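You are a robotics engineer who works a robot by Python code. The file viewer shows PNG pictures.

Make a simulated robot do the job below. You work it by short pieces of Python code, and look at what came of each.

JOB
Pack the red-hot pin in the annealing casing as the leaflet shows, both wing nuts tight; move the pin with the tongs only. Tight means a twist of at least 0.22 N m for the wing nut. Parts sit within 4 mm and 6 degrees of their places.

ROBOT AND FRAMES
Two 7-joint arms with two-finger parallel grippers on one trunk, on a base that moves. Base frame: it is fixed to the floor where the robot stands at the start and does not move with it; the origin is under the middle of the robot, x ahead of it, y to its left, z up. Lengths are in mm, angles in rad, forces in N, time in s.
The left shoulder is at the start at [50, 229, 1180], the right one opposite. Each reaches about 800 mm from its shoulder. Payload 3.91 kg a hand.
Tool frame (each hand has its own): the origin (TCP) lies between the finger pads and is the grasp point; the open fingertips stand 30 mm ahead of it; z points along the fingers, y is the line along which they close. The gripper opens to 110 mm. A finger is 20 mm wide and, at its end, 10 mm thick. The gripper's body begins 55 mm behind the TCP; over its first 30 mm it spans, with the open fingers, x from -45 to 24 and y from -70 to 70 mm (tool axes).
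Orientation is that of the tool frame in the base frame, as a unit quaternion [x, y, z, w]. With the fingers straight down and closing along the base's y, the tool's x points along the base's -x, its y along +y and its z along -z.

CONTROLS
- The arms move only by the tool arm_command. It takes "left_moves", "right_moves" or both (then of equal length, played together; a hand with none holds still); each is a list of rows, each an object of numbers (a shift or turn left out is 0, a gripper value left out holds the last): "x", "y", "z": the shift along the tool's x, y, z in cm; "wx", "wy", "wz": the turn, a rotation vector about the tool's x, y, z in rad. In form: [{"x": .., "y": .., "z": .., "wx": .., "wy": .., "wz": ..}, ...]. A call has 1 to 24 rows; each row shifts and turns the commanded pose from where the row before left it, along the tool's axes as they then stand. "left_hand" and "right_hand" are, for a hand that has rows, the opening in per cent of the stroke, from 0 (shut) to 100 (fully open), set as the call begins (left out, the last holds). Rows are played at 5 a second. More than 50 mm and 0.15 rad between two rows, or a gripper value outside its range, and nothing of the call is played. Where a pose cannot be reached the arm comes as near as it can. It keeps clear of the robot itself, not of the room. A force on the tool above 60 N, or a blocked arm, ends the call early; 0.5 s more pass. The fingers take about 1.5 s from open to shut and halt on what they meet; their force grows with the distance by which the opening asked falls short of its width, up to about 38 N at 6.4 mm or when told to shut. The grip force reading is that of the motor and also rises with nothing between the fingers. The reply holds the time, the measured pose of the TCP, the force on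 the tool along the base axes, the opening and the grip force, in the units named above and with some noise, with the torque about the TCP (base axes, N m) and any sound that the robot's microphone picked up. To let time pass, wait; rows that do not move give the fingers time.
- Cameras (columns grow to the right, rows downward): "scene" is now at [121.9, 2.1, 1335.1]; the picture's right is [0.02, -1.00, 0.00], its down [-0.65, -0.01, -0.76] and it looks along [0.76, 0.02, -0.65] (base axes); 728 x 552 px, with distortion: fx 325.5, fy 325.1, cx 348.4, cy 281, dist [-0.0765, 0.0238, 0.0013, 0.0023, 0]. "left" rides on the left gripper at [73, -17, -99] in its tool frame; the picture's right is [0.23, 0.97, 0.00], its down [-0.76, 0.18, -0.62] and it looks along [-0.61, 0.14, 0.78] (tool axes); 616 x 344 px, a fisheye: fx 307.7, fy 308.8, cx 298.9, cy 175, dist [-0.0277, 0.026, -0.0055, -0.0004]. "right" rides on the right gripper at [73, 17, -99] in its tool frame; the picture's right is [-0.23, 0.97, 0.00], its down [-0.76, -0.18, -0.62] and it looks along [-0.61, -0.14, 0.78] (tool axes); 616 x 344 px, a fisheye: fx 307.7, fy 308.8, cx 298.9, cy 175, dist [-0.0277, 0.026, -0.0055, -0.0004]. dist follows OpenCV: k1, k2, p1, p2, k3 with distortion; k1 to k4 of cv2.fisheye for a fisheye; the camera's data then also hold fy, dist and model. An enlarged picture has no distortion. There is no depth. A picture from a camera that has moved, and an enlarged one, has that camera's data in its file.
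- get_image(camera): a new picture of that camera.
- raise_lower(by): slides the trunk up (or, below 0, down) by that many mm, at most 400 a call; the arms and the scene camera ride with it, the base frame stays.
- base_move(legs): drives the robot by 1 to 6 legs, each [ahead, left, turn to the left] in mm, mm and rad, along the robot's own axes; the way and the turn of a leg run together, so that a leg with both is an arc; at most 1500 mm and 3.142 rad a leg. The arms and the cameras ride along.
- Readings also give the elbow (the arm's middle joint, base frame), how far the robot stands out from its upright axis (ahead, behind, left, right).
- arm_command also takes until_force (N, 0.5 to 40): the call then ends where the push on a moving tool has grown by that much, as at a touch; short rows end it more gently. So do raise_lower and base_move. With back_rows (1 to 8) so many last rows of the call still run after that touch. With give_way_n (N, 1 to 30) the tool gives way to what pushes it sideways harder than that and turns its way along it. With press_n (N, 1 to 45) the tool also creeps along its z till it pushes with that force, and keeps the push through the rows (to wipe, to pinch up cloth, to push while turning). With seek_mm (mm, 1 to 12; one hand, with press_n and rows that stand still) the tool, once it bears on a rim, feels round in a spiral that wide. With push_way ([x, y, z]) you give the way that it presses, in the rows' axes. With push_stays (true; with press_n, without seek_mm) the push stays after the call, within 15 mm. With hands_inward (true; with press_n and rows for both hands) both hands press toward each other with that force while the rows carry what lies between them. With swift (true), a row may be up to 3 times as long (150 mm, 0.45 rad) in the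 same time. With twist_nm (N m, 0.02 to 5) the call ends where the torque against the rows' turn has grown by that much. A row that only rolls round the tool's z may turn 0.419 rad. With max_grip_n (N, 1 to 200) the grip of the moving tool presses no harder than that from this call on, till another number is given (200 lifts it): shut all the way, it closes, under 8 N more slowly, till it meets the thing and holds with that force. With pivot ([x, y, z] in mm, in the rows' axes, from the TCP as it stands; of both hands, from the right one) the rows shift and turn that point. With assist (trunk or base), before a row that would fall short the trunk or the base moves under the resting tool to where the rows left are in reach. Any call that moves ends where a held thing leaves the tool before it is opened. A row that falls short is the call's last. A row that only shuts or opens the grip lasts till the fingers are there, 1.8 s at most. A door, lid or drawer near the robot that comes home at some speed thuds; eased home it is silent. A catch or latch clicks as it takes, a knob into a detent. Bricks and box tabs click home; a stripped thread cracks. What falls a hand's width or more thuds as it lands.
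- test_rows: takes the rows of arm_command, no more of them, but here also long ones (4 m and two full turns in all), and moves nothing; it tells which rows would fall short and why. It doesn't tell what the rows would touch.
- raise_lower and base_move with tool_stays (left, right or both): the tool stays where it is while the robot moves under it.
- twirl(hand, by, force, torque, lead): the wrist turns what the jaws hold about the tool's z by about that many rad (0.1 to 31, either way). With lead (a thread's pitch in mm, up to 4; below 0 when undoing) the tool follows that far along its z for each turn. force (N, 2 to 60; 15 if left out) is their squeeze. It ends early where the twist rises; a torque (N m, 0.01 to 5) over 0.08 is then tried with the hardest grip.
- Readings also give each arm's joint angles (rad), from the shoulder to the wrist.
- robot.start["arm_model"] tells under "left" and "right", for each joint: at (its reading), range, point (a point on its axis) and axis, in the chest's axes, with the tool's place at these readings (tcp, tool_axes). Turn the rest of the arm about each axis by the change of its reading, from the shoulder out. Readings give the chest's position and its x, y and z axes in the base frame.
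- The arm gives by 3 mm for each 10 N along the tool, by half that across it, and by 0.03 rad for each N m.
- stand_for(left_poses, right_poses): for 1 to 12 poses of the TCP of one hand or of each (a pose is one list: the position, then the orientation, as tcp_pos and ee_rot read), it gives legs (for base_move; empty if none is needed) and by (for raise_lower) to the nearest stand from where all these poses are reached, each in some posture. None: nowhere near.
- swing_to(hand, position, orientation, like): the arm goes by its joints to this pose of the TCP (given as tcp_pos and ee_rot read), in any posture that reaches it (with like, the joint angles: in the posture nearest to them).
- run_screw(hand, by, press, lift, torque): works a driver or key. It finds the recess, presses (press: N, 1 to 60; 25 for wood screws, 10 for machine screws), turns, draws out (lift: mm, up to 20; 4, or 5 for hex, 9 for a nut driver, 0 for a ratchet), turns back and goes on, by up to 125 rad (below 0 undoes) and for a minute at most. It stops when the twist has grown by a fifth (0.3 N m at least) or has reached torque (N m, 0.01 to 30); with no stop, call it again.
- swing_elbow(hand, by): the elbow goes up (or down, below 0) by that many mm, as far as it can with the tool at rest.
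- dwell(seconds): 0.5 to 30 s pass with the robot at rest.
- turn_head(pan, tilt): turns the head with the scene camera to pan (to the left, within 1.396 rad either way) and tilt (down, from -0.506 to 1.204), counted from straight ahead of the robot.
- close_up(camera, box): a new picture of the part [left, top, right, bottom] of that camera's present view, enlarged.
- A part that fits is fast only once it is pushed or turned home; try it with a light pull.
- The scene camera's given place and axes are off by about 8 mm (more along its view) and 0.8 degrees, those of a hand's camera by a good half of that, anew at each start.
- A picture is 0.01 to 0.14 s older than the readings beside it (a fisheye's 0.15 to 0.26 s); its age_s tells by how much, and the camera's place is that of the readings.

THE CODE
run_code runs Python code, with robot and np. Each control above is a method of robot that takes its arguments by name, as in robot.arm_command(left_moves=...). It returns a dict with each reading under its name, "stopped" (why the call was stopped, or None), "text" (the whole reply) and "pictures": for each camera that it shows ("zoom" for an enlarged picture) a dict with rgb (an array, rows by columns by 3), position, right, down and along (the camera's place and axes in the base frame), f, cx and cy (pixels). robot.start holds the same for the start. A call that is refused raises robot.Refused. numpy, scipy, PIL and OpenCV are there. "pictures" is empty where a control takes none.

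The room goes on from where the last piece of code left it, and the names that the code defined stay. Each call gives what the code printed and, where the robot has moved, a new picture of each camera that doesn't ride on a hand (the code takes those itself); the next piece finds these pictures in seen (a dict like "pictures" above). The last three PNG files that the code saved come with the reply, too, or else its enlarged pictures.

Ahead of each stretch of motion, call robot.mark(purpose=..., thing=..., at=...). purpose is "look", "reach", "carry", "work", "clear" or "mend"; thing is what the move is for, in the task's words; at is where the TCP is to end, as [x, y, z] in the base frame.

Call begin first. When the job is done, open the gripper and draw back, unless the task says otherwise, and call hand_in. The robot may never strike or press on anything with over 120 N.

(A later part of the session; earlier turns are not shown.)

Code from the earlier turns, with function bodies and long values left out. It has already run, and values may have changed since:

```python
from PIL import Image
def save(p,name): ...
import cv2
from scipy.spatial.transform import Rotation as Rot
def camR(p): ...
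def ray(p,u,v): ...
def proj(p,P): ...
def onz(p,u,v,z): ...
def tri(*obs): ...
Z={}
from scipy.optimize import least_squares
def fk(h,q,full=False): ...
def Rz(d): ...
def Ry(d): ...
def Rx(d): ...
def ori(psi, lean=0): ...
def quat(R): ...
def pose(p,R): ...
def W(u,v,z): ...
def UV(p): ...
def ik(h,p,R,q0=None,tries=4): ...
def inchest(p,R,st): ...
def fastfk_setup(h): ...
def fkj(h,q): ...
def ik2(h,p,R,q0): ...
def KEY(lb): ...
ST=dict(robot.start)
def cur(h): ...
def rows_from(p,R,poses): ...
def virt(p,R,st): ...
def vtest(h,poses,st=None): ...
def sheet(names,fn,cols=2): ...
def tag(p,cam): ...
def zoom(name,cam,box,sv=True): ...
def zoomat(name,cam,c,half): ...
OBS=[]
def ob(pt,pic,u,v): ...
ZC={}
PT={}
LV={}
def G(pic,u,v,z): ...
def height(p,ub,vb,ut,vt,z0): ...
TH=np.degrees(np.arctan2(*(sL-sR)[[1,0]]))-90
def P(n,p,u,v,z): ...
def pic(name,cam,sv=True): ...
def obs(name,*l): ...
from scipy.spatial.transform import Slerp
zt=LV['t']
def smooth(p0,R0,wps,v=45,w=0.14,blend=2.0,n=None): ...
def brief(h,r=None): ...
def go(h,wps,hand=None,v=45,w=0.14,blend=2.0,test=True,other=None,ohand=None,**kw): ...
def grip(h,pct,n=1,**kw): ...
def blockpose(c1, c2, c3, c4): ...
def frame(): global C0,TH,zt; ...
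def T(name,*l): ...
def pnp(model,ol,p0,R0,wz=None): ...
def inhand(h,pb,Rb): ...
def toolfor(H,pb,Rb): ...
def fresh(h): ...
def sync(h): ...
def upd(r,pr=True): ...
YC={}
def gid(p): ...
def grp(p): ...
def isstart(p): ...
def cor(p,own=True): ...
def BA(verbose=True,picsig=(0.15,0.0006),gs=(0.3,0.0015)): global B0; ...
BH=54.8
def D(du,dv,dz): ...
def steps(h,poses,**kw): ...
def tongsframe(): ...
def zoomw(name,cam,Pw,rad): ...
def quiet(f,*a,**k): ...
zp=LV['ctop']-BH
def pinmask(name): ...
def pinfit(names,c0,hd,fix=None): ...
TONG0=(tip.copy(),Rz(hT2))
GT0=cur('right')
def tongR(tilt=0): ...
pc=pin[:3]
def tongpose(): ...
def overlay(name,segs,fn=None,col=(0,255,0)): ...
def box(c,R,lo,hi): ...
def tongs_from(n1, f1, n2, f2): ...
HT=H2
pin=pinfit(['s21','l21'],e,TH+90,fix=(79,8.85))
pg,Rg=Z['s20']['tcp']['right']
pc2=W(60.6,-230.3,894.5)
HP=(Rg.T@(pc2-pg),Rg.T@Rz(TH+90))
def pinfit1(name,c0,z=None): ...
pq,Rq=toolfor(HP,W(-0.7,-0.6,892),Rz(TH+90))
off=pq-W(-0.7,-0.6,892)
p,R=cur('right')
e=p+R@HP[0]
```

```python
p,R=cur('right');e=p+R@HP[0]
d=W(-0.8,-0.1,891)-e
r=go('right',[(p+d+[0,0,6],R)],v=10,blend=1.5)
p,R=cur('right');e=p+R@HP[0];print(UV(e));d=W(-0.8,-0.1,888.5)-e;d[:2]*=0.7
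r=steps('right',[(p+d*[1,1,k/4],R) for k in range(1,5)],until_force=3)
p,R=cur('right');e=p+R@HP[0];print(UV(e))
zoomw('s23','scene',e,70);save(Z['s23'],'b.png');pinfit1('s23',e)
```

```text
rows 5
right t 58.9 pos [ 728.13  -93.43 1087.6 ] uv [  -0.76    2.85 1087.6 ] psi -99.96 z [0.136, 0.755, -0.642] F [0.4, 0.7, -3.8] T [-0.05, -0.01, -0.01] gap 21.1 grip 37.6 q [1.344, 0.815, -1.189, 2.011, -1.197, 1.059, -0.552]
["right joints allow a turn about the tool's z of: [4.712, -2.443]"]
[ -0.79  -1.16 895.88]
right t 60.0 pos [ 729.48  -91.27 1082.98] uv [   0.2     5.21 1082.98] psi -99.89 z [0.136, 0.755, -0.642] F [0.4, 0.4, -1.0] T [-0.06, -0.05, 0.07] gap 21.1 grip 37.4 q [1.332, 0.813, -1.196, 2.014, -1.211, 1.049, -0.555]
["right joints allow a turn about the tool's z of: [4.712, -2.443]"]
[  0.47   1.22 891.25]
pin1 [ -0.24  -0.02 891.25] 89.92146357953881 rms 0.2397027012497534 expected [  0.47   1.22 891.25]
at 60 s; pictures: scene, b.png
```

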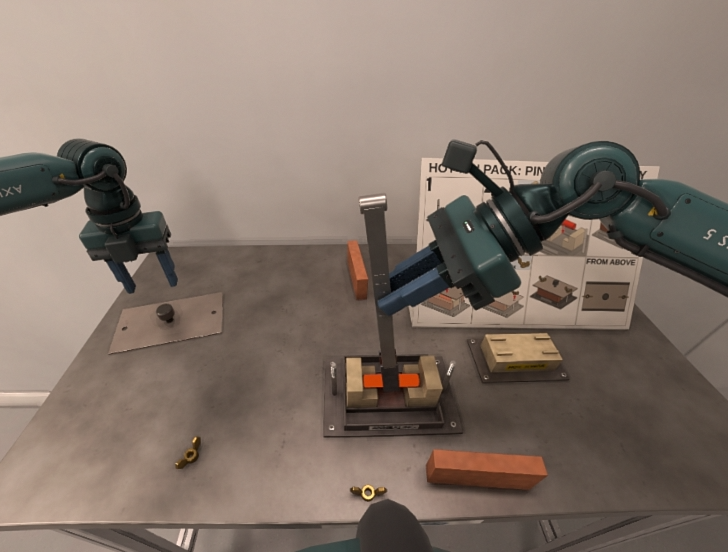

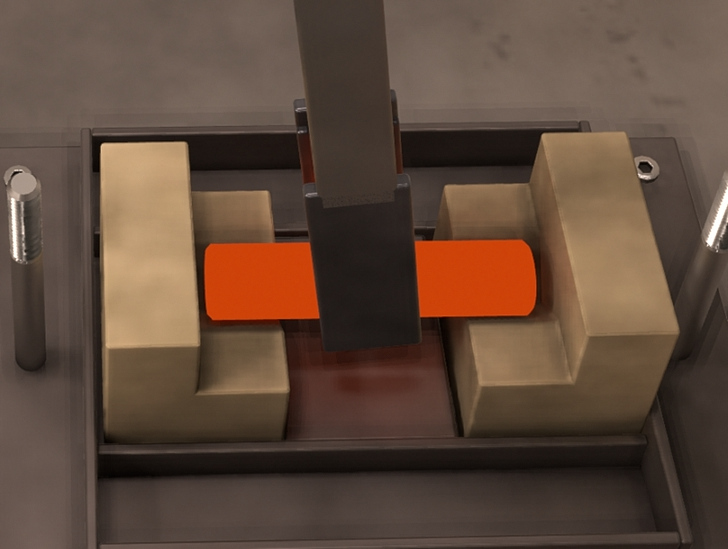

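```python
p,R=cur('right')
robot.mark(purpose='clear',thing='red-hot pin',at=list(map(float,p+[0,0,35])))
r=grip('right',25.5,n=2)
zoomw('s24','scene',e,70);save(Z['s24'],'a.png')
if ST['right_gripper_force']>1 and ST['right_finger_gap']>25:
    p,R=cur('right');r=go('right',[(p+[0,0,35],R)],v=12,blend=1.5)
    zoomw('s25','scene',e+[0,0,25],80);save(Z['s25'],'b.png');p,R=cur('right');zoomw('s25g','scene',p+[0,0,10],70);save(Z['s25g'],'c.png')
```

```text
right t 61.2 pos [ 729.31  -92.38 1081.37] uv [   0.22    4.09 1081.37] psi -99.78 z [0.134, 0.755, -0.642] F [0.2, -0.4, -1.3] T [-0.04, -0.01, 0.01] gap 29.1 grip 2.8 q [1.33, 0.813, -1.197, 2.012, -1.213, 1.049, -0.557]
["right joints allow a turn about the tool's z of: [4.712, -2.443]"]
rows 5
right t 62.5 pos [ 729.29  -93.9  1116.03] uv [   0.47    2.59 1116.03] psi -99.72 z [0.133, 0.754, -0.643] F [-0.2, -0.6, -2.1] T [-0.01, 0.02, -0.01] gap 29.1 grip 3.2 q [1.395, 0.799, -1.154, 1.995, -1.161, 1.107, -0.517]
["right joints allow a turn about the tool's z of: [4.538, -2.618]"]
at 63 s; pictures: scene, a.png, b.png, c.png
```

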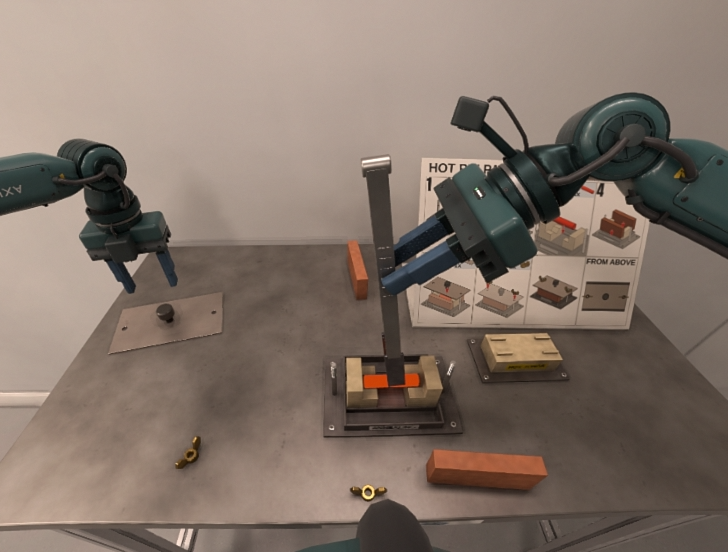

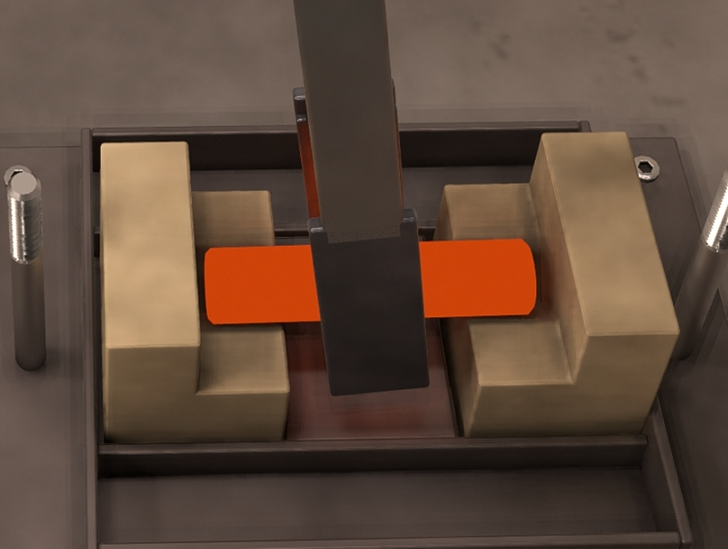

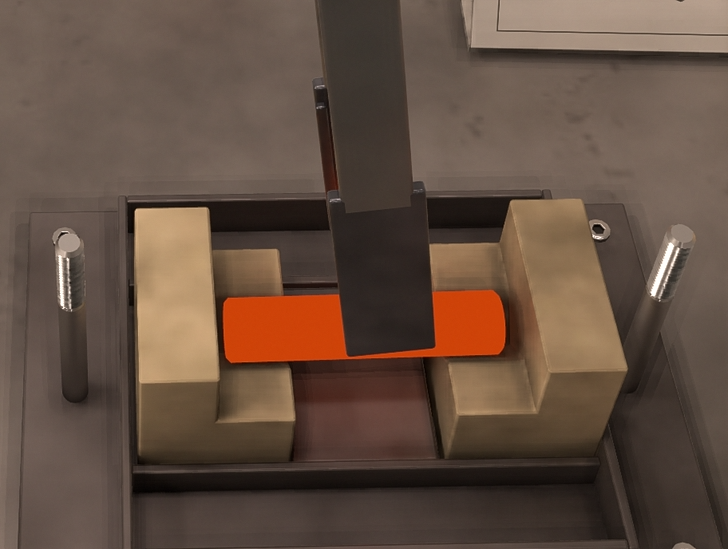

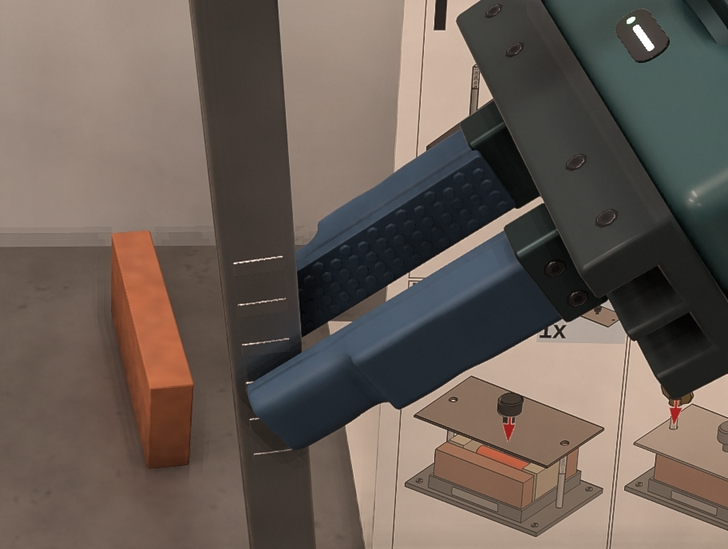

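```python
p,R=cur('right')
robot.mark(purpose='carry',thing='tongs, back to their place',at=list(map(float,GT0[0])))
r=go('right',[(p+[0,0,40],R)],v=15,blend=1.5,hand=0)
tp,tR=tongpose();print(UV(tp))
zoomw('s26','scene',tp+[0,0,130],190);p,R=cur('right')
overlay('s26',box(tp,tR,(-66,-5.3,-11),(0,5.3,11))+box(tp,tR,(-307,-9,-11),(-289,9,11)),'a.png');
```

```text
rows 4
right t 63.6 pos [ 728.    -94.07 1154.87] uv [  -0.77    2.2  1154.87] psi -100.11 z [0.137, 0.756, -0.641] F [-0.2, -0.8, -2.0] T [-0.01, 0.04, -0.01] gap 13.7 grip 38.2 q [1.464, 0.778, -1.11, 1.967, -1.11, 1.162, -0.468]
["right joints allow a turn about the tool's z of: [4.538, -2.618]"]
[ -1.59  -2.23 957.4 ]
at 64 s; pictures: scene, a.png
```

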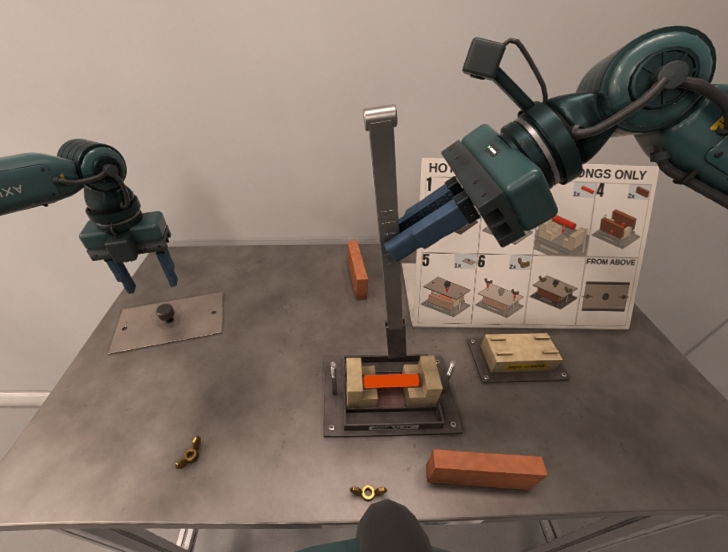

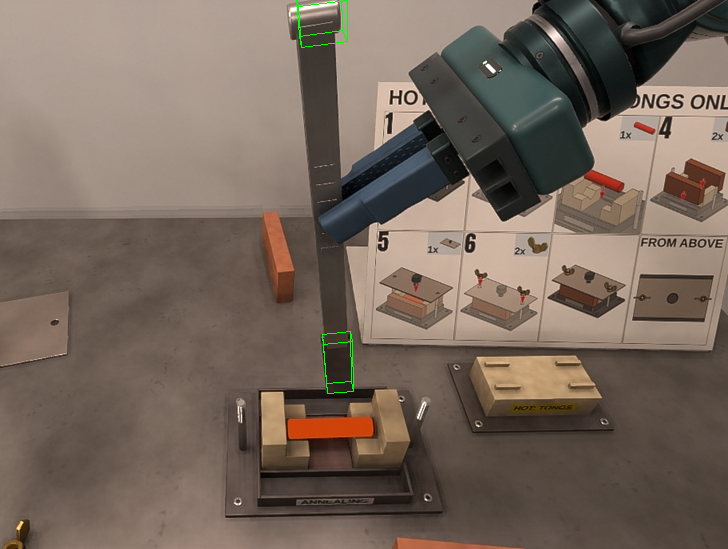

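```python
a=np.arctan2(HT[1][2,0],-HT[1][0,0])-np.radians(0.6)
xt=np.array([-np.cos(a),0,np.sin(a)]);HT=(HT[0]*[1,0,1],np.stack([xt,[0,1,0],np.cross(xt,[0,1,0])],1));print(np.degrees(a))
pf,Rf=toolfor(HT,TONG0[0],TONG0[1]);print(UV(pf),'finger corner over table',(pf+Rf@[10,0,30])[2]-zt)
p,R=cur('right');sl=Slerp([0,1],Rot.from_matrix([R,Rf]))
wps=[(W(-8,90,1125),sl(0.55).as_matrix()),(pf+[0,0,95],Rf),(pf+[0,0,10],Rf,30)]
for q,Q in smooth(p,R,wps): print(UV(q),UV(q+Q@HT[0]),UV(q+Q@(HT[0]-298*HT[1][:,0])))
```

```text
31.493548313557913
[ 10.93 179.77 886.  ] finger corner over table 4.446363134469607
[  -1.02    5.16 1153.86] [  3.78  -3.28 956.58] [  -4.16   45.9  1250.39]
[  -1.7    13.51 1151.02] [ 15.2   -5.65 955.16] [ -13.12   59.31 1244.61]
[  -2.63   24.76 1147.19] [ 31.42  -7.34 955.3 ] [ -25.35   76.17 1235.67]
[  -3.56   36.   1143.37] [ 48.31  -7.07 957.72] [ -37.58   91.57 1225.48]
[  -4.48   47.24 1139.55] [ 65.52  -4.63 962.28] [ -49.57  105.44 1214.16]
[  -5.41   58.49 1135.72] [ 82.69   0.16 968.84] [ -61.12  117.72 1201.87]
[  -6.33   69.73 1131.9 ] [ 99.47   7.42 977.18] [ -72.    128.38 1188.77]
[  -7.2    81.01 1127.82] [115.54  17.28 986.8 ] [ -81.98  137.49 1174.8 ]
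[  -6.75   93.25 1117.36] [131.85  30.67 991.32] [ -89.59  145.99 1154.01]
[  -4.45  106.82 1098.02] [148.6   47.95 987.92] [ -94.16  154.35 1124.13]
[  -1.49  120.87 1075.49] [164.33  68.2  981.98] [ -96.73  161.8  1091.04]
[   1.47  134.91 1052.95] [178.11  90.82 976.37] [ -97.85  168.01 1058.14]
[   4.43  148.96 1030.42] [189.74 115.62 970.75] [ -97.45  173.13 1025.65]
[   7.39  163.01 1007.88] [199.05 142.41 964.78] [-95.48 177.33 993.75]
[  9.84 174.63 984.02] [204.89 165.89 954.13] [-92.64 180.25 962.74]
[ 10.89 179.59 956.52] [206.86 176.21 932.07] [-91.1  181.38 932.37]
[ 10.93 179.77 926.42] [206.92 176.59 902.16] [-91.04 181.42 902.16]
[ 10.93 179.77 903.97] [206.92 176.59 879.72] [-91.04 181.42 879.72]
[ 10.93 179.77 896.  ] [206.92 176.59 871.75] [-91.04 181.42 871.75]
at 64 s; pictures: none, as the robot has not moved
```

```python
r=go('right',wps)
if r and not r['stopped']:
    p,R=cur('right');d=pf-[0,0,3]-p
    r=steps('right',[(p+d*k/3,Rf) for k in(1,2,3)],until_force=4)
    print(UV(tongpose()[0]))
    zoomw('l27','left',W(175,177,862),60);save(Z['l27'],'b.png');pic('R27','right')
```

```text
rows 19
right t 67.8 pos [770.05  79.55 896.7 ] uv [ 10.46 180.48 896.7 ] psi -10.81 z [0.511, -0.094, -0.854] F [-0.4, 0.8, -2.2] T [0.03, 0.09, -0.01] gap 13.7 grip 37.8 q [1.587, -0.234, -1.965, 1.609, -2.124, 1.333, -1.185]
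["right joints allow a turn about the tool's z of: [4.712, -1.92]"]
right t 69.1 pos [770.98  78.51 887.42] uv [ 11.56 179.62 887.42] psi -10.96 z [0.515, -0.104, -0.851] F [-0.6, -0.4, -1.6] T [-0.01, 0.11, -0.03] gap 13.7 grip 38.0 q [1.571, -0.244, -1.986, 1.59, -2.136, 1.325, -1.183]
STOPPED stopped in row 3 (right hand): the force on the tool changed by as much as was asked; the commanded pose now lies on the row's line, as far along as the tool got
["right joints allow a turn about the tool's z of: [4.712, -1.92]", "stopped in row 3 (right hand): the force on the tool changed by as much as was asked; the commanded pose now lies on the row's line, as far along as the tool got"]
[207.64 176.26 863.89]
at 69 s; pictures: scene, b.png, R27.png
```

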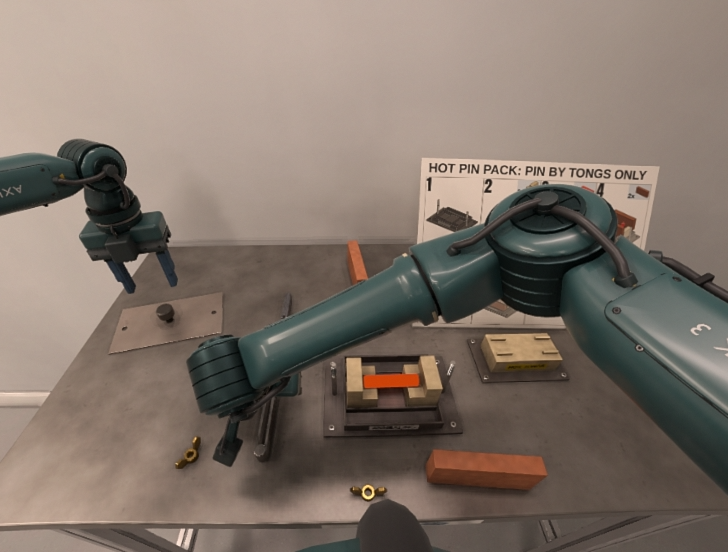

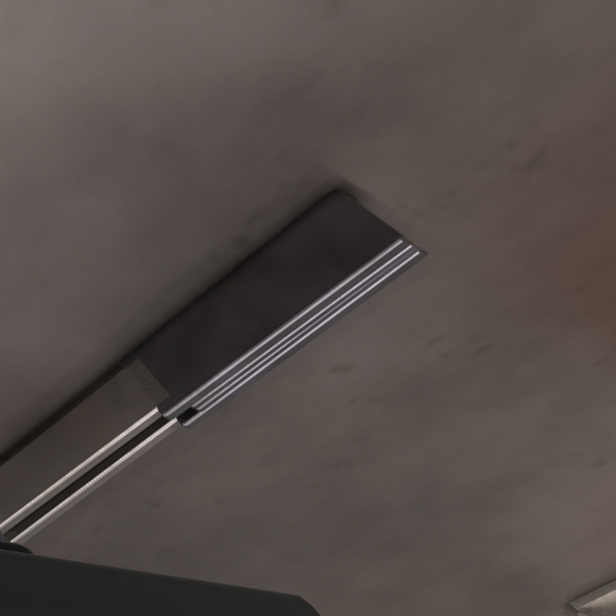

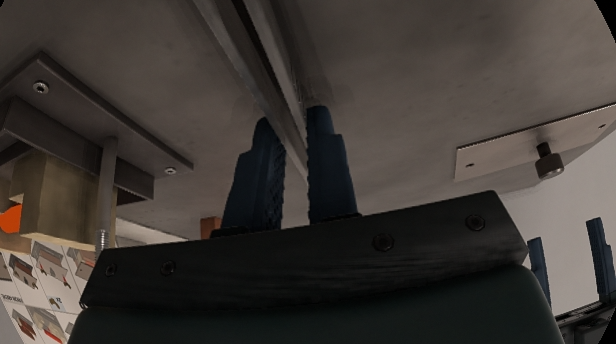

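```python
def brickpose(pre):
    c=np.array([PT[pre+str(i)] for i in(1,2,3,4)]);m=c.mean(0);u,s,vt=np.linalg.svd((c-m)[:,:2]);d=vt[0]
    return m,np.degrees(np.arctan2(d[1],d[0])),np.abs((c-m)[:,:2]@vt.T).mean(0)*2
m2,h2,s2=brickpose('k2t');m1,h1,s1=brickpose('k1t');print(UV(m2),h2,s2,UV(m1),h1,s1)
h2=(h2+90)%180-90
p,R=cur('right')
for lk in(10,15,20,25):
    Rk=ori(h2,lk);g=m2+[0,0,-18]-30*Rk[:,2]
    Rq=ori(TH-90,lk);q=W(43.8,0,zp+BH-18)-30*Rq[:,2]
    print(lk,vtest('right',[(p+[0,0,80],R),(g+[0,0,70],Rk),(g,Rk),(g+[0,0,90],Rk),(q+[0,0,90],Rq),(q,Rq)]))
```

```text
[276.04  39.04 905.51] -3.093216244035571 [132.98  21.31] [-124.06 -103.34  905.45] -105.88674100739873 [132.73  21.2 ]
10 right hand would fall short: row 2, 3, 4 (row 2: the arm is stretched; short by 18.0 mm and 0.017 rad; another posture of the arm reaches the last pose; with assist the robot looks for a place from which the rows are in reach)
15 right hand would fall short: row 3 (row 3: joint 2, 4 at its end (1 is at the shoulder); short by 12.0 mm and 0.0 rad; another posture of the arm reaches the last pose; with assist the robot looks for a place from which the rows are in reach)
20 every row is in reach
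25 every row is in reach
at 69 s; pictures: scene
```

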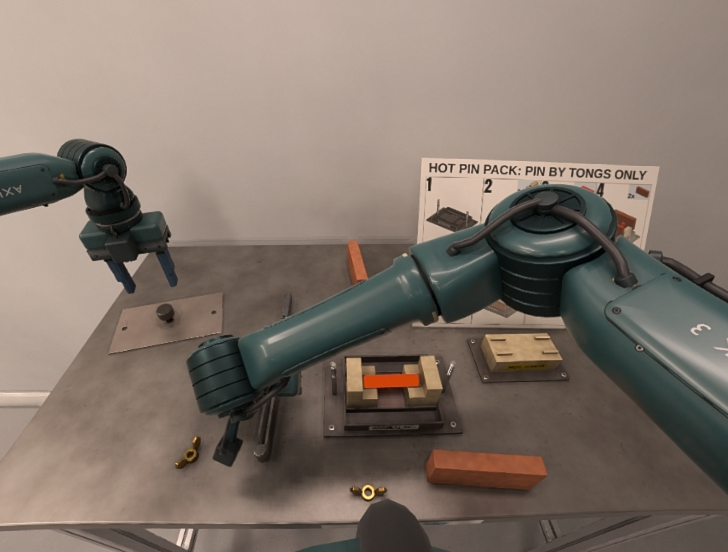

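```python
LK=25;Rk=ori(h2,LK);g2=m2+[0,0,-18]-30*Rk[:,2]+Rz(h2)@[5,0,0]
p,R=cur('right')
robot.mark(purpose='clear',thing='tongs',at=list(map(float,p+[0,0,70])))
r=grip('right',56,n=2)
p,R=cur('right')
robot.mark(purpose='reach',thing='far side brick',at=list(map(float,g2)))
r=go('right',[(p+[0,0,75],R),(g2-Rk[:,2]*30+[-30,8,35],Rk),(g2-Rk[:,2]*20+[0,0,25],Rk,30)])
pic('R28','right');zoomw('r28','right',m2-[0,0,15],75);save(Z['r28'],'a.png')
```

```text
right t 70.0 pos [771.15  78.62 887.22] uv [ 11.71 179.76 887.22] psi -10.96 z [0.515, -0.103, -0.851] F [0.3, 0.1, -0.4] T [0.0, 0.02, 0.01] gap 61.5 grip 0.0 q [1.571, -0.244, -1.986, 1.588, -2.136, 1.325, -1.183]
["right joints allow a turn about the tool's z of: [4.712, -1.92]"]
rows 11
right t 72.7 pos [ 993.17 -104.78  957.9 ] uv [262.22  37.74 957.9 ] psi -3.26 z [0.421, -0.025, -0.907] F [0.0, -0.5, -0.2] T [0.01, -0.01, 0.0] gap 61.5 grip 0.0 q [1.573, -0.023, -1.789, 0.812, -1.702, 1.073, -2.423]
["right joints allow a turn about the tool's z of: [5.411, -0.524]"]
at 73 s; pictures: scene, R28.png, a.png
```

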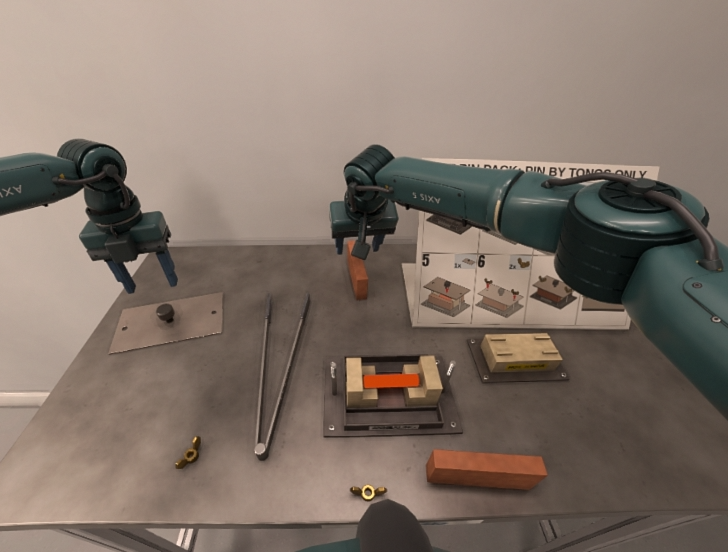

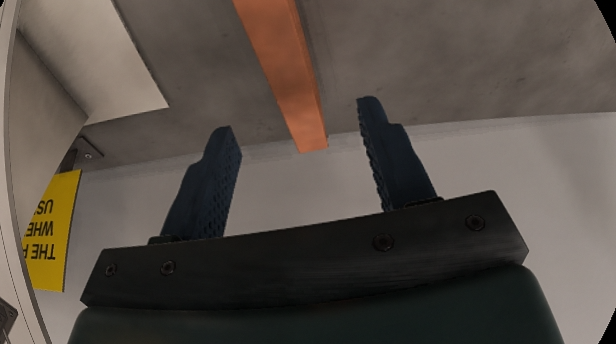

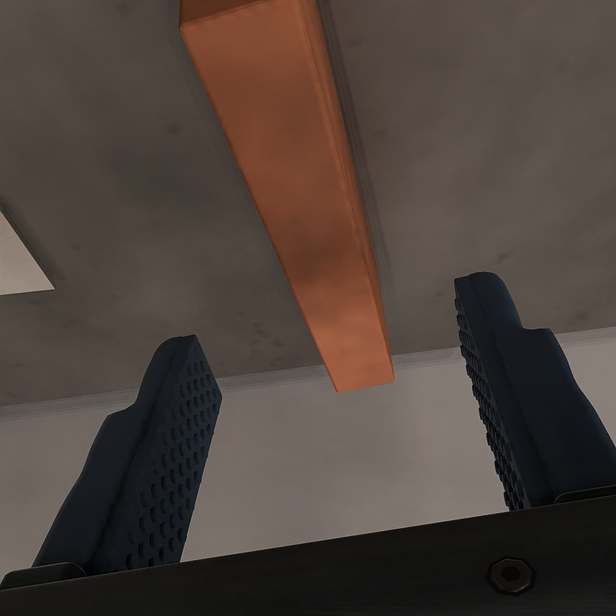

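```python
zoom('r28s','right',[0,120,130,310],False);Image.fromarray(Z['r28s']['rgb']).rotate(180).save('a.png')
print(UV(G('r28',180,27,LV['top'])),UV(G('r28',336,392,LV['top'])),UV(G('r28',394,383,LV['top'])),[UV(PT['k2t'+i]) for i in '234'])
zoomw('l28','left',W(350,-150,920),150);Image.fromarray(Z['l28']['rgb']).save('b.png')
```

```text
[212.81  21.16 905.5 ] [345.27  36.64 905.5 ] [344.14  58.2  905.5 ] [array([211.19,  20.62, 905.57]), array([342.8 ,  36.24, 905.53]), array([341.31,  57.75, 905.46])]
at 73 s; pictures: a.png, b.png
```

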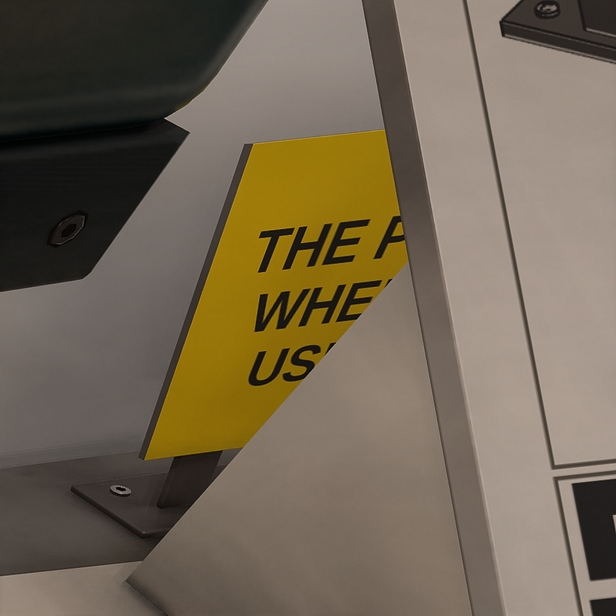

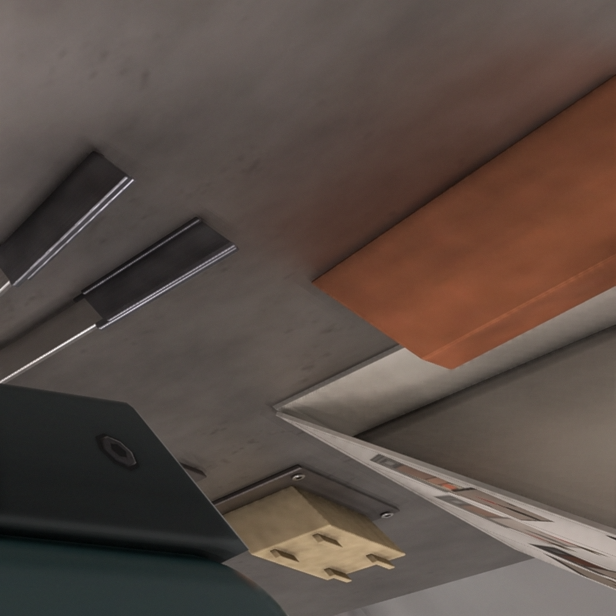

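```python
r=go('right',[(g2,Rk)],v=20,blend=1.5,hand=35)
r=grip('right',0)
pic('R29','right');zoom('r29','right',[130,0,470,240]);zoomw('s29','scene',m2-[0,0,15],75);save(Z['s29'],'a.png')
```

```text
rows 4
right t 73.8 pos [ 997.39 -105.24  914.32] uv [266.46  38.02 914.32] psi -3.22 z [0.421, -0.025, -0.907] F [-0.1, -0.6, 0.0] T [0.01, -0.01, 0.01] gap 38.8 grip 0.1 q [1.489, -0.068, -1.81, 0.707, -1.723, 1.004, -2.459]
["right joints allow a turn about the tool's z of: [5.585, -0.524]"]
right t 74.6 pos [ 997.4  -105.39  914.36] uv [266.5   37.87 914.36] psi -3.23 z [0.421, -0.026, -0.907] F [0.7, -0.1, 0.2] T [0.01, 0.0, -0.03] gap 21.7 grip 38.4 q [1.489, -0.068, -1.81, 0.707, -1.723, 1.004, -2.459]
["right joints allow a turn about the tool's z of: [5.585, -0.524]"]
at 75 s; pictures: scene, R29.png, r29.png, a.png
```

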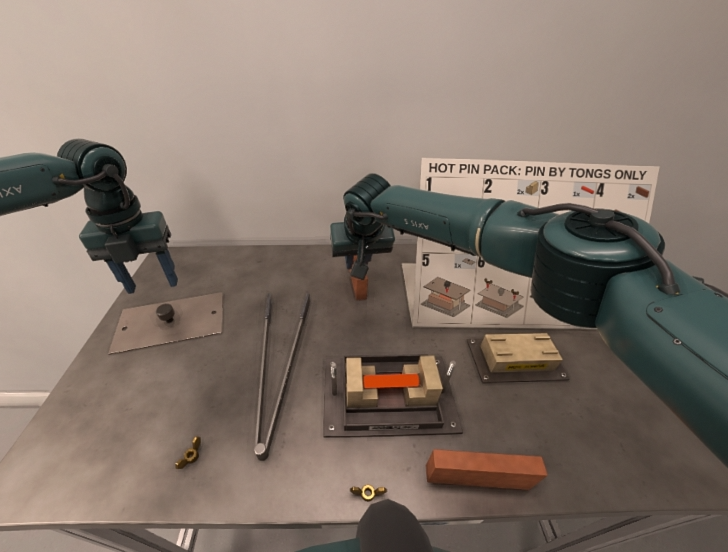

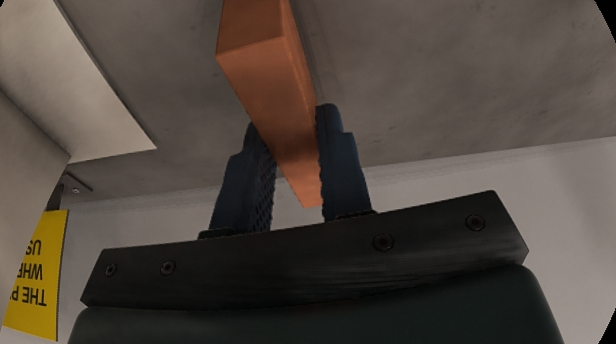

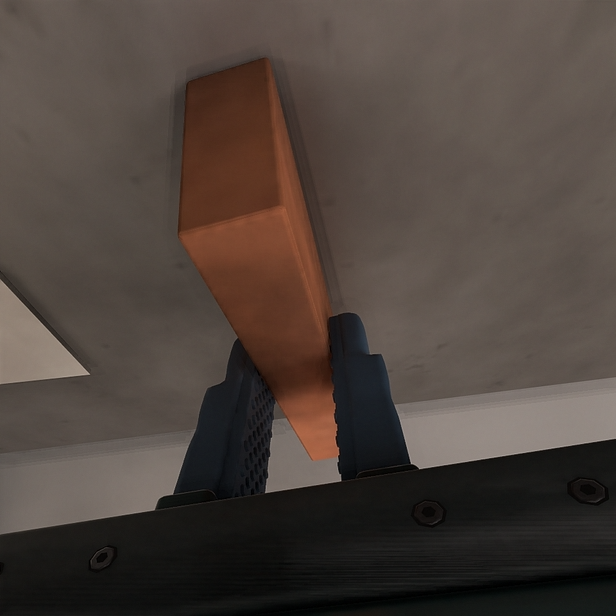

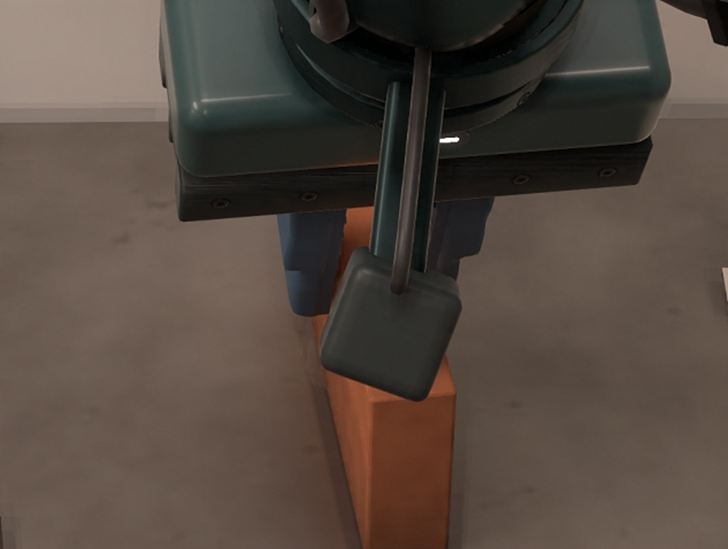

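```python
KL,KW,KH=132.8,21.3,54.8
KP={f'{a}{b}{c}':(sx*KL/2,sy*KW/2,z) for a,sx in(('n',-1),('f',1)) for b,sy in(('r',-1),('l',1)) for c,z in(('b',0),('t',KH))}
pb,Rb=pnp(KP,[('nrt','r29',179,234),('nlt','r29',283,205),('nrb','r29',187,82),('nlb','r29',267,57),('frt','r29',313,461)],m2-[0,0,KH],Rz(h2),wz=300)
HK=inhand('right',pb,Rb);print(HK,UV(m2))
HK=(HK[0]*[1,0,1],Ry(0)@(ori(0,LK).T))
print(HK)
pf,Rf=toolfor(HK,W(43.6,0,zp),Rz(TH-90));print(UV(pf))
p,R=cur('right')
wps=[(p+D(-15,0,55),R),(W(140,45,1015),ori(-45,LK)),(pf+[0,0,85],Rf),(pf+D(0,0,28),Rf,30)]
for q,Q in smooth(p,R,wps):
    c=q+Q@HK[0];print(UV(q),UV(c+Q@HK[1]@[KL/2,0,0]),UV(c-Q@HK[1]@[KL/2,0,0]))
```

```text
pnp [1006.9  -105.77  852.56] [275.92  39.15 852.56] ypr [-3.05 -0.02 -0.01] res [0.35 0.36 0.07 0.35 0.24]
(array([17.45,  0.29, 60.05]), array([[-0.91,  0.  , -0.42],
       [ 0.  ,  1.  , -0.  ],
       [ 0.42, -0.  , -0.91]])) [276.04  39.04 905.51]
(array([17.45,  0.  , 60.05]), array([[-0.91,  0.  , -0.42],
       [ 0.  ,  1.  ,  0.  ],
       [ 0.42,  0.  , -0.91]]))
[ 43.6    9.57 918.64]
[263.31  37.87 926.04] [338.7   46.69 864.17] [206.83  31.03 864.3 ]
[252.84  38.08 953.54] [328.4   45.26 891.68] [196.22  32.48 891.8 ]
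[234.75  38.95 975.52] [310.67  39.4  913.67] [177.87  38.42 913.77]
[213.22  40.32 985.03] [288.48  30.23 923.2 ] [156.84  47.71 923.26]
[191.51  41.71 993.91] [264.61  21.1  932.1 ] [136.76  57.02 932.13]
[ 169.81   43.09 1002.8 ] [239.28  12.37 941.  ] [117.8   66.02 941.01]
[ 148.89   43.78 1010.57] [213.34   3.56 948.77] [100.66  73.85 948.77]
[ 131.37   41.45 1013.52] [189.49  -7.47 951.73] [ 87.89  78.05 951.73]
[ 116.82   36.48 1012.27] [167.44 -20.16 950.48] [ 78.95  78.86 950.48]
[ 102.57   31.24 1010.59] [144.67 -31.99 948.8 ] [ 71.08  78.55 948.8 ]
[  88.33   26.01 1008.91] [121.06 -42.55 947.12] [ 63.84  77.29 947.12]
[  74.08   20.77 1007.23] [ 96.78 -51.72 945.44] [ 57.09  75.   945.44]
[  59.83   15.53 1005.56] [ 72.05 -59.44 943.76] [ 50.68  71.62 943.76]
[ 48.35  11.31 998.3 ] [ 51.93 -64.57 936.51] [ 45.66  68.08 936.51]
[ 43.7    9.6  977.25] [ 43.78 -66.36 915.46] [ 43.64  66.44 915.46]
[ 43.6    9.57 954.72] [ 43.6  -66.4  892.92] [ 43.6   66.4  892.92]
[ 43.6    9.57 946.64] [ 43.6  -66.4  884.85] [ 43.6   66.4  884.85]
at 75 s; pictures: none, as the robot has not moved
```

```python
robot.mark(purpose='carry',thing='far side brick',at=list(map(float,pf)))
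wps=[(p+D(-15,0,55),R),(W(140,45,1015),ori(-45,LK)),(pf+D(3,0,85),Rf),(pf+D(1.5,0,27),Rf,30)]
r=go('right',wps)
p,R=cur('right');print(UV(p+R@HK[0]))
pic('R30','right');zoom('r30','right',[130,0,470,240]);zoomw('s30','scene',W(30,0,890),90);save(Z['s30'],'a.png')
```

```text
rows 17
right t 78.4 pos [773.89 -95.17 948.28] uv [ 44.61   9.09 948.28] psi -99.7 z [-0.067, -0.409, -0.91] F [0.3, -0.3, -3.6] T [0.04, 0.04, -0.01] gap 21.7 grip 37.6 q [1.71, 0.052, -1.92, 1.485, -1.511, 1.66, -0.258]
["right joints allow a turn about the tool's z of: [3.316, -2.618]"]
[ 44.82   0.1  886.4 ]
at 78 s; pictures: scene, R30.png, r30.png, a.png
```

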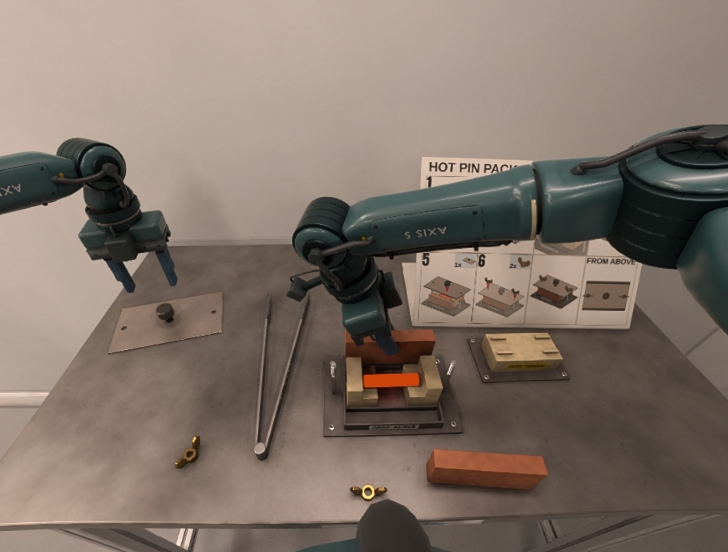

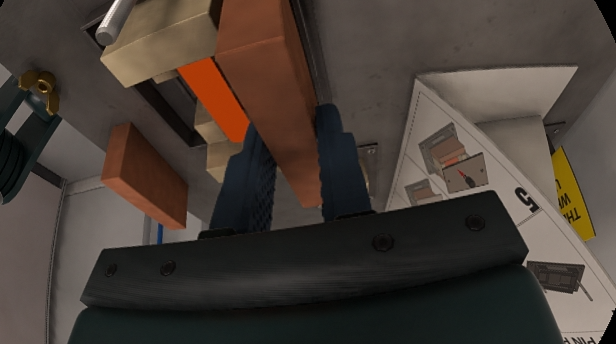

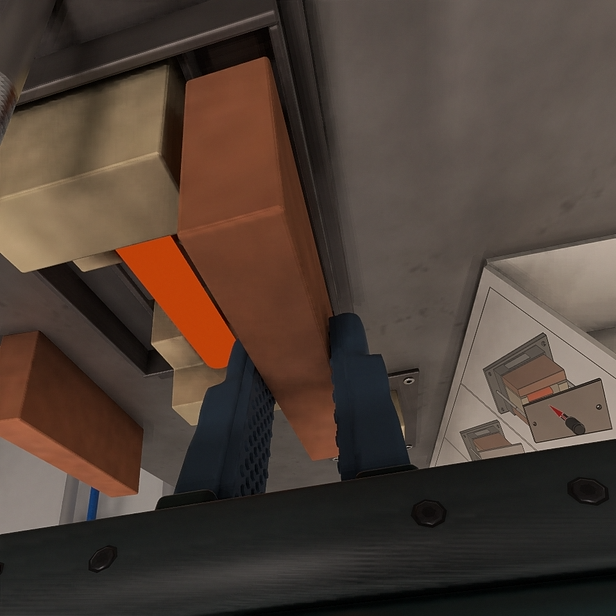

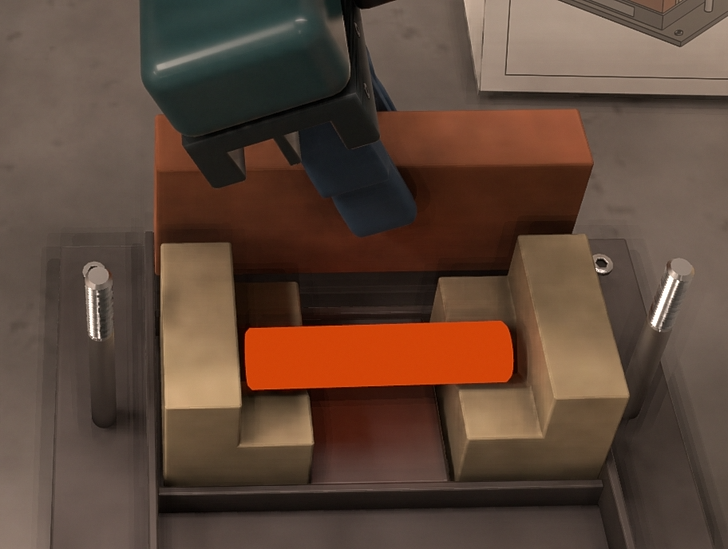

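```python
zoomw('r30b','right',W(35,72,885),55);save(Z['r30b'],'a.png');zoomw('r30c','right',PT['studL'],20);save(Z['r30c'],'b.png')
hand=[('nrt','r30',179,234),('nlt','r30',283,205),('nrb','r30',187,82),('nlb','r30',267,57),('frt','r30',313,461)]
sc=[('nrt','s30',155,172),('frt','s30',593,163),('flt','s30',578,109),('nlt','s30',156,115),('nrb','s30',155,275)]
pnp(KP,hand,p+R@HK[0],R@HK[1],wz=100);pnp(KP,sc,p+R@HK[0],R@HK[1],wz=100)
pb,Rb=pnp(KP,hand+sc,p+R@HK[0],R@HK[1],wz=10)
print('studs by scene',UV(G('s30',99,275,LV['stud'])),UV(G('s30',680,266,LV['stud'])))
pinfit1('s30',W(0,0,891))
```

```text
pnp [ 772.67 -104.17  886.36] [ 44.97   0.01 886.36] ypr [-99.55   0.38   0.09] res [0.26 0.29 0.09 0.26 0.18]
pnp [ 772.69 -103.05  884.11] [ 44.8    1.12 884.11] ypr [-99.46   0.48   0.19] res [0.56 0.18 0.13 0.43 0.1 ]
pnp [ 772.22 -103.72  885.55] [ 44.45   0.38 885.55] ypr [-99.64   0.21   0.17] res [1.23 0.82 0.84 0.78 1.2  1.29 1.14 1.11 0.49 0.81]
studs by scene [  0.36  83.96 934.46] [  0.33 -84.02 934.46]
pin1 [ -0.41  -0.05 891.  ] 90.8338381506231 rms 0.24033555992093122 expected [  0.   0. 891.]
at 78 s; pictures: a.png, b.png
```

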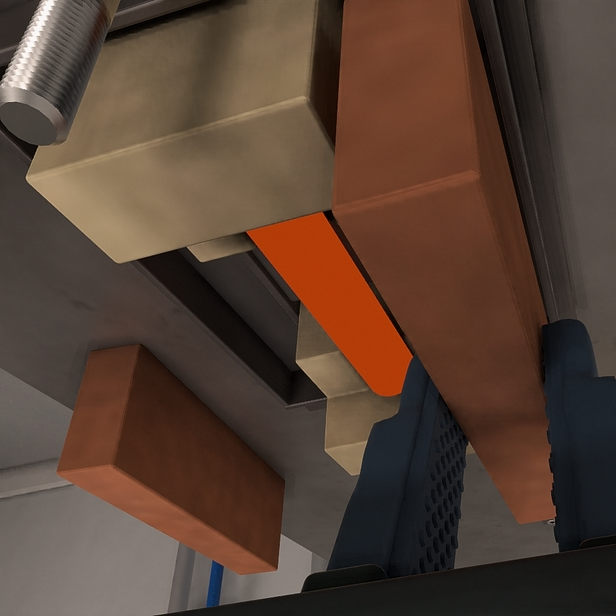

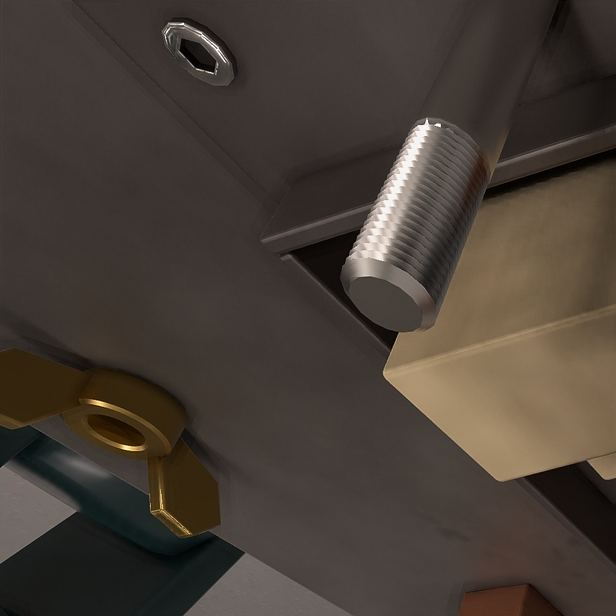

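```python
obs('studL',('r30c',385,303),('s30',99,275));obs('studR',('s30',680,266));obs('scrNL',('r30c',198,52));obs('cA1',('r30c',384,375),('s30',166,409));obs('cA2',('r30c',498,481),('s30',241,408))
obs('cA4n',('r30b',307,97),('s30',161,243),('s11_cas',166,770-616));ZC['cA4n']=('ctop',0,.4)
obs('k1t1',('r30b',111,462));obs('k1t4',('r30b',58,471)) if False else None
obs('hk_nrt',('r30',179,234),('s30',155,172));obs('hk_nlt',('r30',283,205),('s30',156,115));obs('hk_frt',('r30',313,461),('s30',593,163));obs('hk_nrb',('r30',187,82),('s30',155,275))
OBS[:]=[o for o in OBS if not(o[0]=='k1t1' and o[1]=='r30b')]
for n,u,v,y,l in[('gk1',179,234,-1,'top'),('gk2',283,205,1,'top'),('gk3',187,82,-1,'t'),('gk4',267,57,1,'t')]:
    ob(n,'r29',u,v);YC[n]=('r29',y*10.6,0.4);ZC[n]=(l,0,0.4)
BA(['hk','gk','stud','cA']);frame();zp=LV['ctop']-BH
pnp(KP,hand,p+R@HK[0],R@HK[1],wz=100);pnp(KP,sc,p+R@HK[0],R@HK[1],wz=100)
pb,Rb=pnp(KP,hand+sc,p+R@HK[0],R@HK[1],wz=10)
```

```text
scene [-4.57  0.82 15.98] [-0.25 -0.04 -0.55] sd [0.58 0.87 0.58] [0.06 0.07 0.07]
left [-6.16 -2.4  -0.47] [-0.53 -0.27  0.11] sd [0.35 0.29 0.87] [0.07 0.07 0.08]
right [ 0.3   2.38 -5.13] [ 0.34 -0.13  0.09] sd [0.48 0.3  0.78] [0.06 0.07 0.07]
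B0 [-0.4  -0.19] 0.014585758788837788
 grp 0 scene [ 121.9    2.1 1335.1] [ 0.05  0.03 -0.07] [-0.01  0.05 -0.01]
 grp 1 right [ 293.2 -179.6 1249.9] [-0.25  0.16  0.28] [0.04 0.02 0.01]
 grp 2 left [ 242.9  141.8 1310.3] [ 0.17 -0.11 -0.27] [ 0.   -0.02  0.08]
 grp 3 scene [ 473.5   17.  1333.6] [0.03 0.04 0.18] [-0.01 -0.03 -0.04]
 grp 4 left [ 625.2  117.7 1311.9] [-0.18  0.17  0.34] [-0.08  0.04 -0.07]
 grp 5 right [ 595.3 -205.7 1248.3] [ 0.16  0.28 -0.21] [-0.02  0.01 -0.07]
 grp 6 left [ 768.7  329.9 1070.2] [-0.26  0.16  0.08] [-0.03 -0.1  -0.02]
 grp 7 left [ 959.1   61.9 1047.2] [-0.17 -0.46  0.02] [ 0.1  -0.05  0.05]
 grp 8 left [775.6 331.9 997.5] [0.   0.34 0.02] [-0.07  0.01 -0.02]
 grp 9 left [974.3  62.6 978. ] [0.01 0.17 0.06] [-0.02  0.01 -0.01]
 grp 10 left [ 717.2 -244.  1011.3] [ 0.11 -0.19 -0.29] [ 0.    0.02 -0.04]
 grp 11 scene [ 473.6   16.9 1329.5] [-0.03  0.    0.01] [-0.   -0.02  0.01]
 grp 12 scene [ 473.4   17.1 1330.3] [-0.06 -0.07 -0.1 ] [0.01 0.   0.03]
 grp 15 right [625.7 125.2 988.2] [-0.12 -0.34 -0.22] [-0.03 -0.1   0.04]
 grp 16 left [1025.8  293.8 1068.1] [ 0.28 -0.14  0.03] [0.06 0.07 0.04]
 grp 23 right [890.6 -82.2 973.3] [0.03 0.28 0.06] [-0.05  0.   -0.  ]
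 grp 24 right [ 808.6    7.9 1008.2] [ 0.18 -0.4   0.05] [0.1  0.05 0.03]
ctop 911.5 0.9; hscr 855.5 1.0; lid 852.7 0.9; rest 885.0 1.0; scr 857.3 0.9; stud 934.6 0.9; t 851.0 0.9; top 905.7 0.9; 
cA1 [712.05 -27.33 911.23] [-28.08  65.15 911.23] [0.28 0.27 0.86] [0.53 0.23 0.06 0.31]
cA2 [708.25 -47.98 911.47] [-28.23  44.16 911.47] [0.28 0.28 0.87] [0.37 0.52 0.36 0.57]
cA4n [766.25 -36.29 911.77] [ 26.85  65.74 911.77] [0.29 0.28 0.89] [0.14 0.46 0.19]
gk1 [ 940.85 -112.99  905.78] [212.13  20.56 905.78] [0.65 0.29 0.93] [0.03]
gk2 [941.59 -91.66 905.72] [209.15  41.7  905.72] [0.68 0.24 0.94] [0.]
gk3 [ 940.53 -113.06  851.  ] [211.82  20.44 851.  ] [0.58 0.26 0.97] [0.02]
gk4 [941.69 -91.92 850.98] [209.29  41.45 850.98] [0.58 0.25 0.98] [0.03]
hk_frt [ 750.27 -166.76  940.79] [ 33.8  -65.52 940.79] [0.37 0.49 0.89] [0.16 0.53]
hk_nlt [793.21 -40.28 940.86] [ 54.09  66.5  940.86] [0.3  0.35 0.93] [0.   0.02]
hk_nrb [772.44 -36.3  886.52] [ 32.95  66.81 886.52] [0.3  0.32 0.98] [0.1  0.42]
hk_nrt [772.31 -36.85 940.93] [ 32.92  66.25 940.93] [0.33 0.37 0.94] [0.23 1.12]
studL [743.06 -13.63 934.61] [  0.08  84.03 934.61] [0.25 0.23 0.85] [0.21 0.26 0.06 0.48 0.43 0.25 0.23 0.1  0.51]
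studR [ 713.93 -179.57  934.5 ] [  0.23 -84.45 934.5 ] [0.27 0.28 0.87] [0.39 0.13 0.67 0.46 0.07 0.38 0.11 0.15 0.3 ]
C0 [728.49 -96.6    0.  ] -10.005101460314947 screws [ -0.29   0.12 857.33] [ -0.07  84.24 934.61]
pnp [ 771.81 -103.64  886.04] [ 43.88   0.59 886.04] ypr [-99.6    0.39   0.07] res [0.29 0.27 0.06 0.28 0.18]
pnp [ 772.71 -103.29  884.46] [ 44.71   1.09 884.46] ypr [-99.49   0.48   0.19] res [0.56 0.18 0.13 0.43 0.11]
pnp [ 771.72 -103.35  885.9 ] [ 43.75   0.86 885.9 ] ypr [-99.63   0.3    0.06] res [0.63 0.18 0.38 0.43 0.37 0.74 0.68 0.55 0.33 0.22]
at 78 s; pictures: none, as the robot has not moved
```

```python
HK=inhand('right',pb+D(0.3,0,0),Rb)
def insert(h,H,target,Rt,zrim,tol=0.55,force=7,over=4):
    pf,Rf=toolfor(H,target,Rt)
    r=go(h,[(pf+[0,0,zrim-target[2]],Rf)],v=7,blend=1)
    p,R=cur(h);e=UV(p+R@H[0])-UV(target);print('error at rim',e,np.degrees(Rot.from_matrix(R@Rf.T).as_rotvec()))
    d=pf-p;d[2]=0;d*=0.6 if np.linalg.norm(d)>tol else 0
    Rn=Slerp([0,1],Rot.from_matrix([R,Rf]))(0.5).as_matrix()
    dz=pf[2]-over-p[2];n=max(2,int(abs(dz)/5))
    r=steps(h,[(p+d+[0,0,dz*k/n],Rn) for k in range(1,n+1)],until_force=force)
    p,R=cur(h);print('error at end',UV(p+R@H[0])-UV(target),np.degrees(Rot.from_matrix(R@Rf.T).as_rotvec()));return r
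r=insert('right',HK,W(43.2,0.1,zp),Rz(TH-90),877)
zoomw('s31','scene',W(20,0,885),90);save(Z['s31'],'a.png')
```

```text
rows 3
right t 79.2 pos [773.06 -94.75 937.2 ] uv [ 43.57   9.56 937.2 ] psi -100.21 z [-0.073, -0.416, -0.907] F [0.3, -0.5, -2.7] T [0.04, 0.03, -0.04] gap 21.7 grip 37.7 q [1.691, 0.044, -1.934, 1.475, -1.52, 1.653, -0.248]
["right joints allow a turn about the tool's z of: [3.491, -2.618]"]
error at rim [-0.15  0.5  18.21] [-0.19  0.   -0.13]
right t 80.8 pos [772.73 -94.92 920.41] uv [ 43.27   9.34 920.41] psi -100.21 z [-0.072, -0.415, -0.907] F [0.0, 0.1, -1.3] T [0.0, -0.01, -0.02] gap 21.7 grip 37.9 q [1.66, 0.035, -1.953, 1.461, -1.545, 1.628, -0.244]
STOPPED stopped in row 4 (right hand): the force on the tool changed by as much as was asked; the commanded pose now lies on the row's line, as far along as the tool got
["right joints allow a turn about the tool's z of: [3.316, -2.618]", "stopped in row 4 (right hand): the force on the tool changed by as much as was asked; the commanded pose now lies on the row's line, as far along as the tool got"]
error at end [-0.38  0.32  1.42] [-0.16 -0.06 -0.12]
at 81 s; pictures: scene, a.png
```

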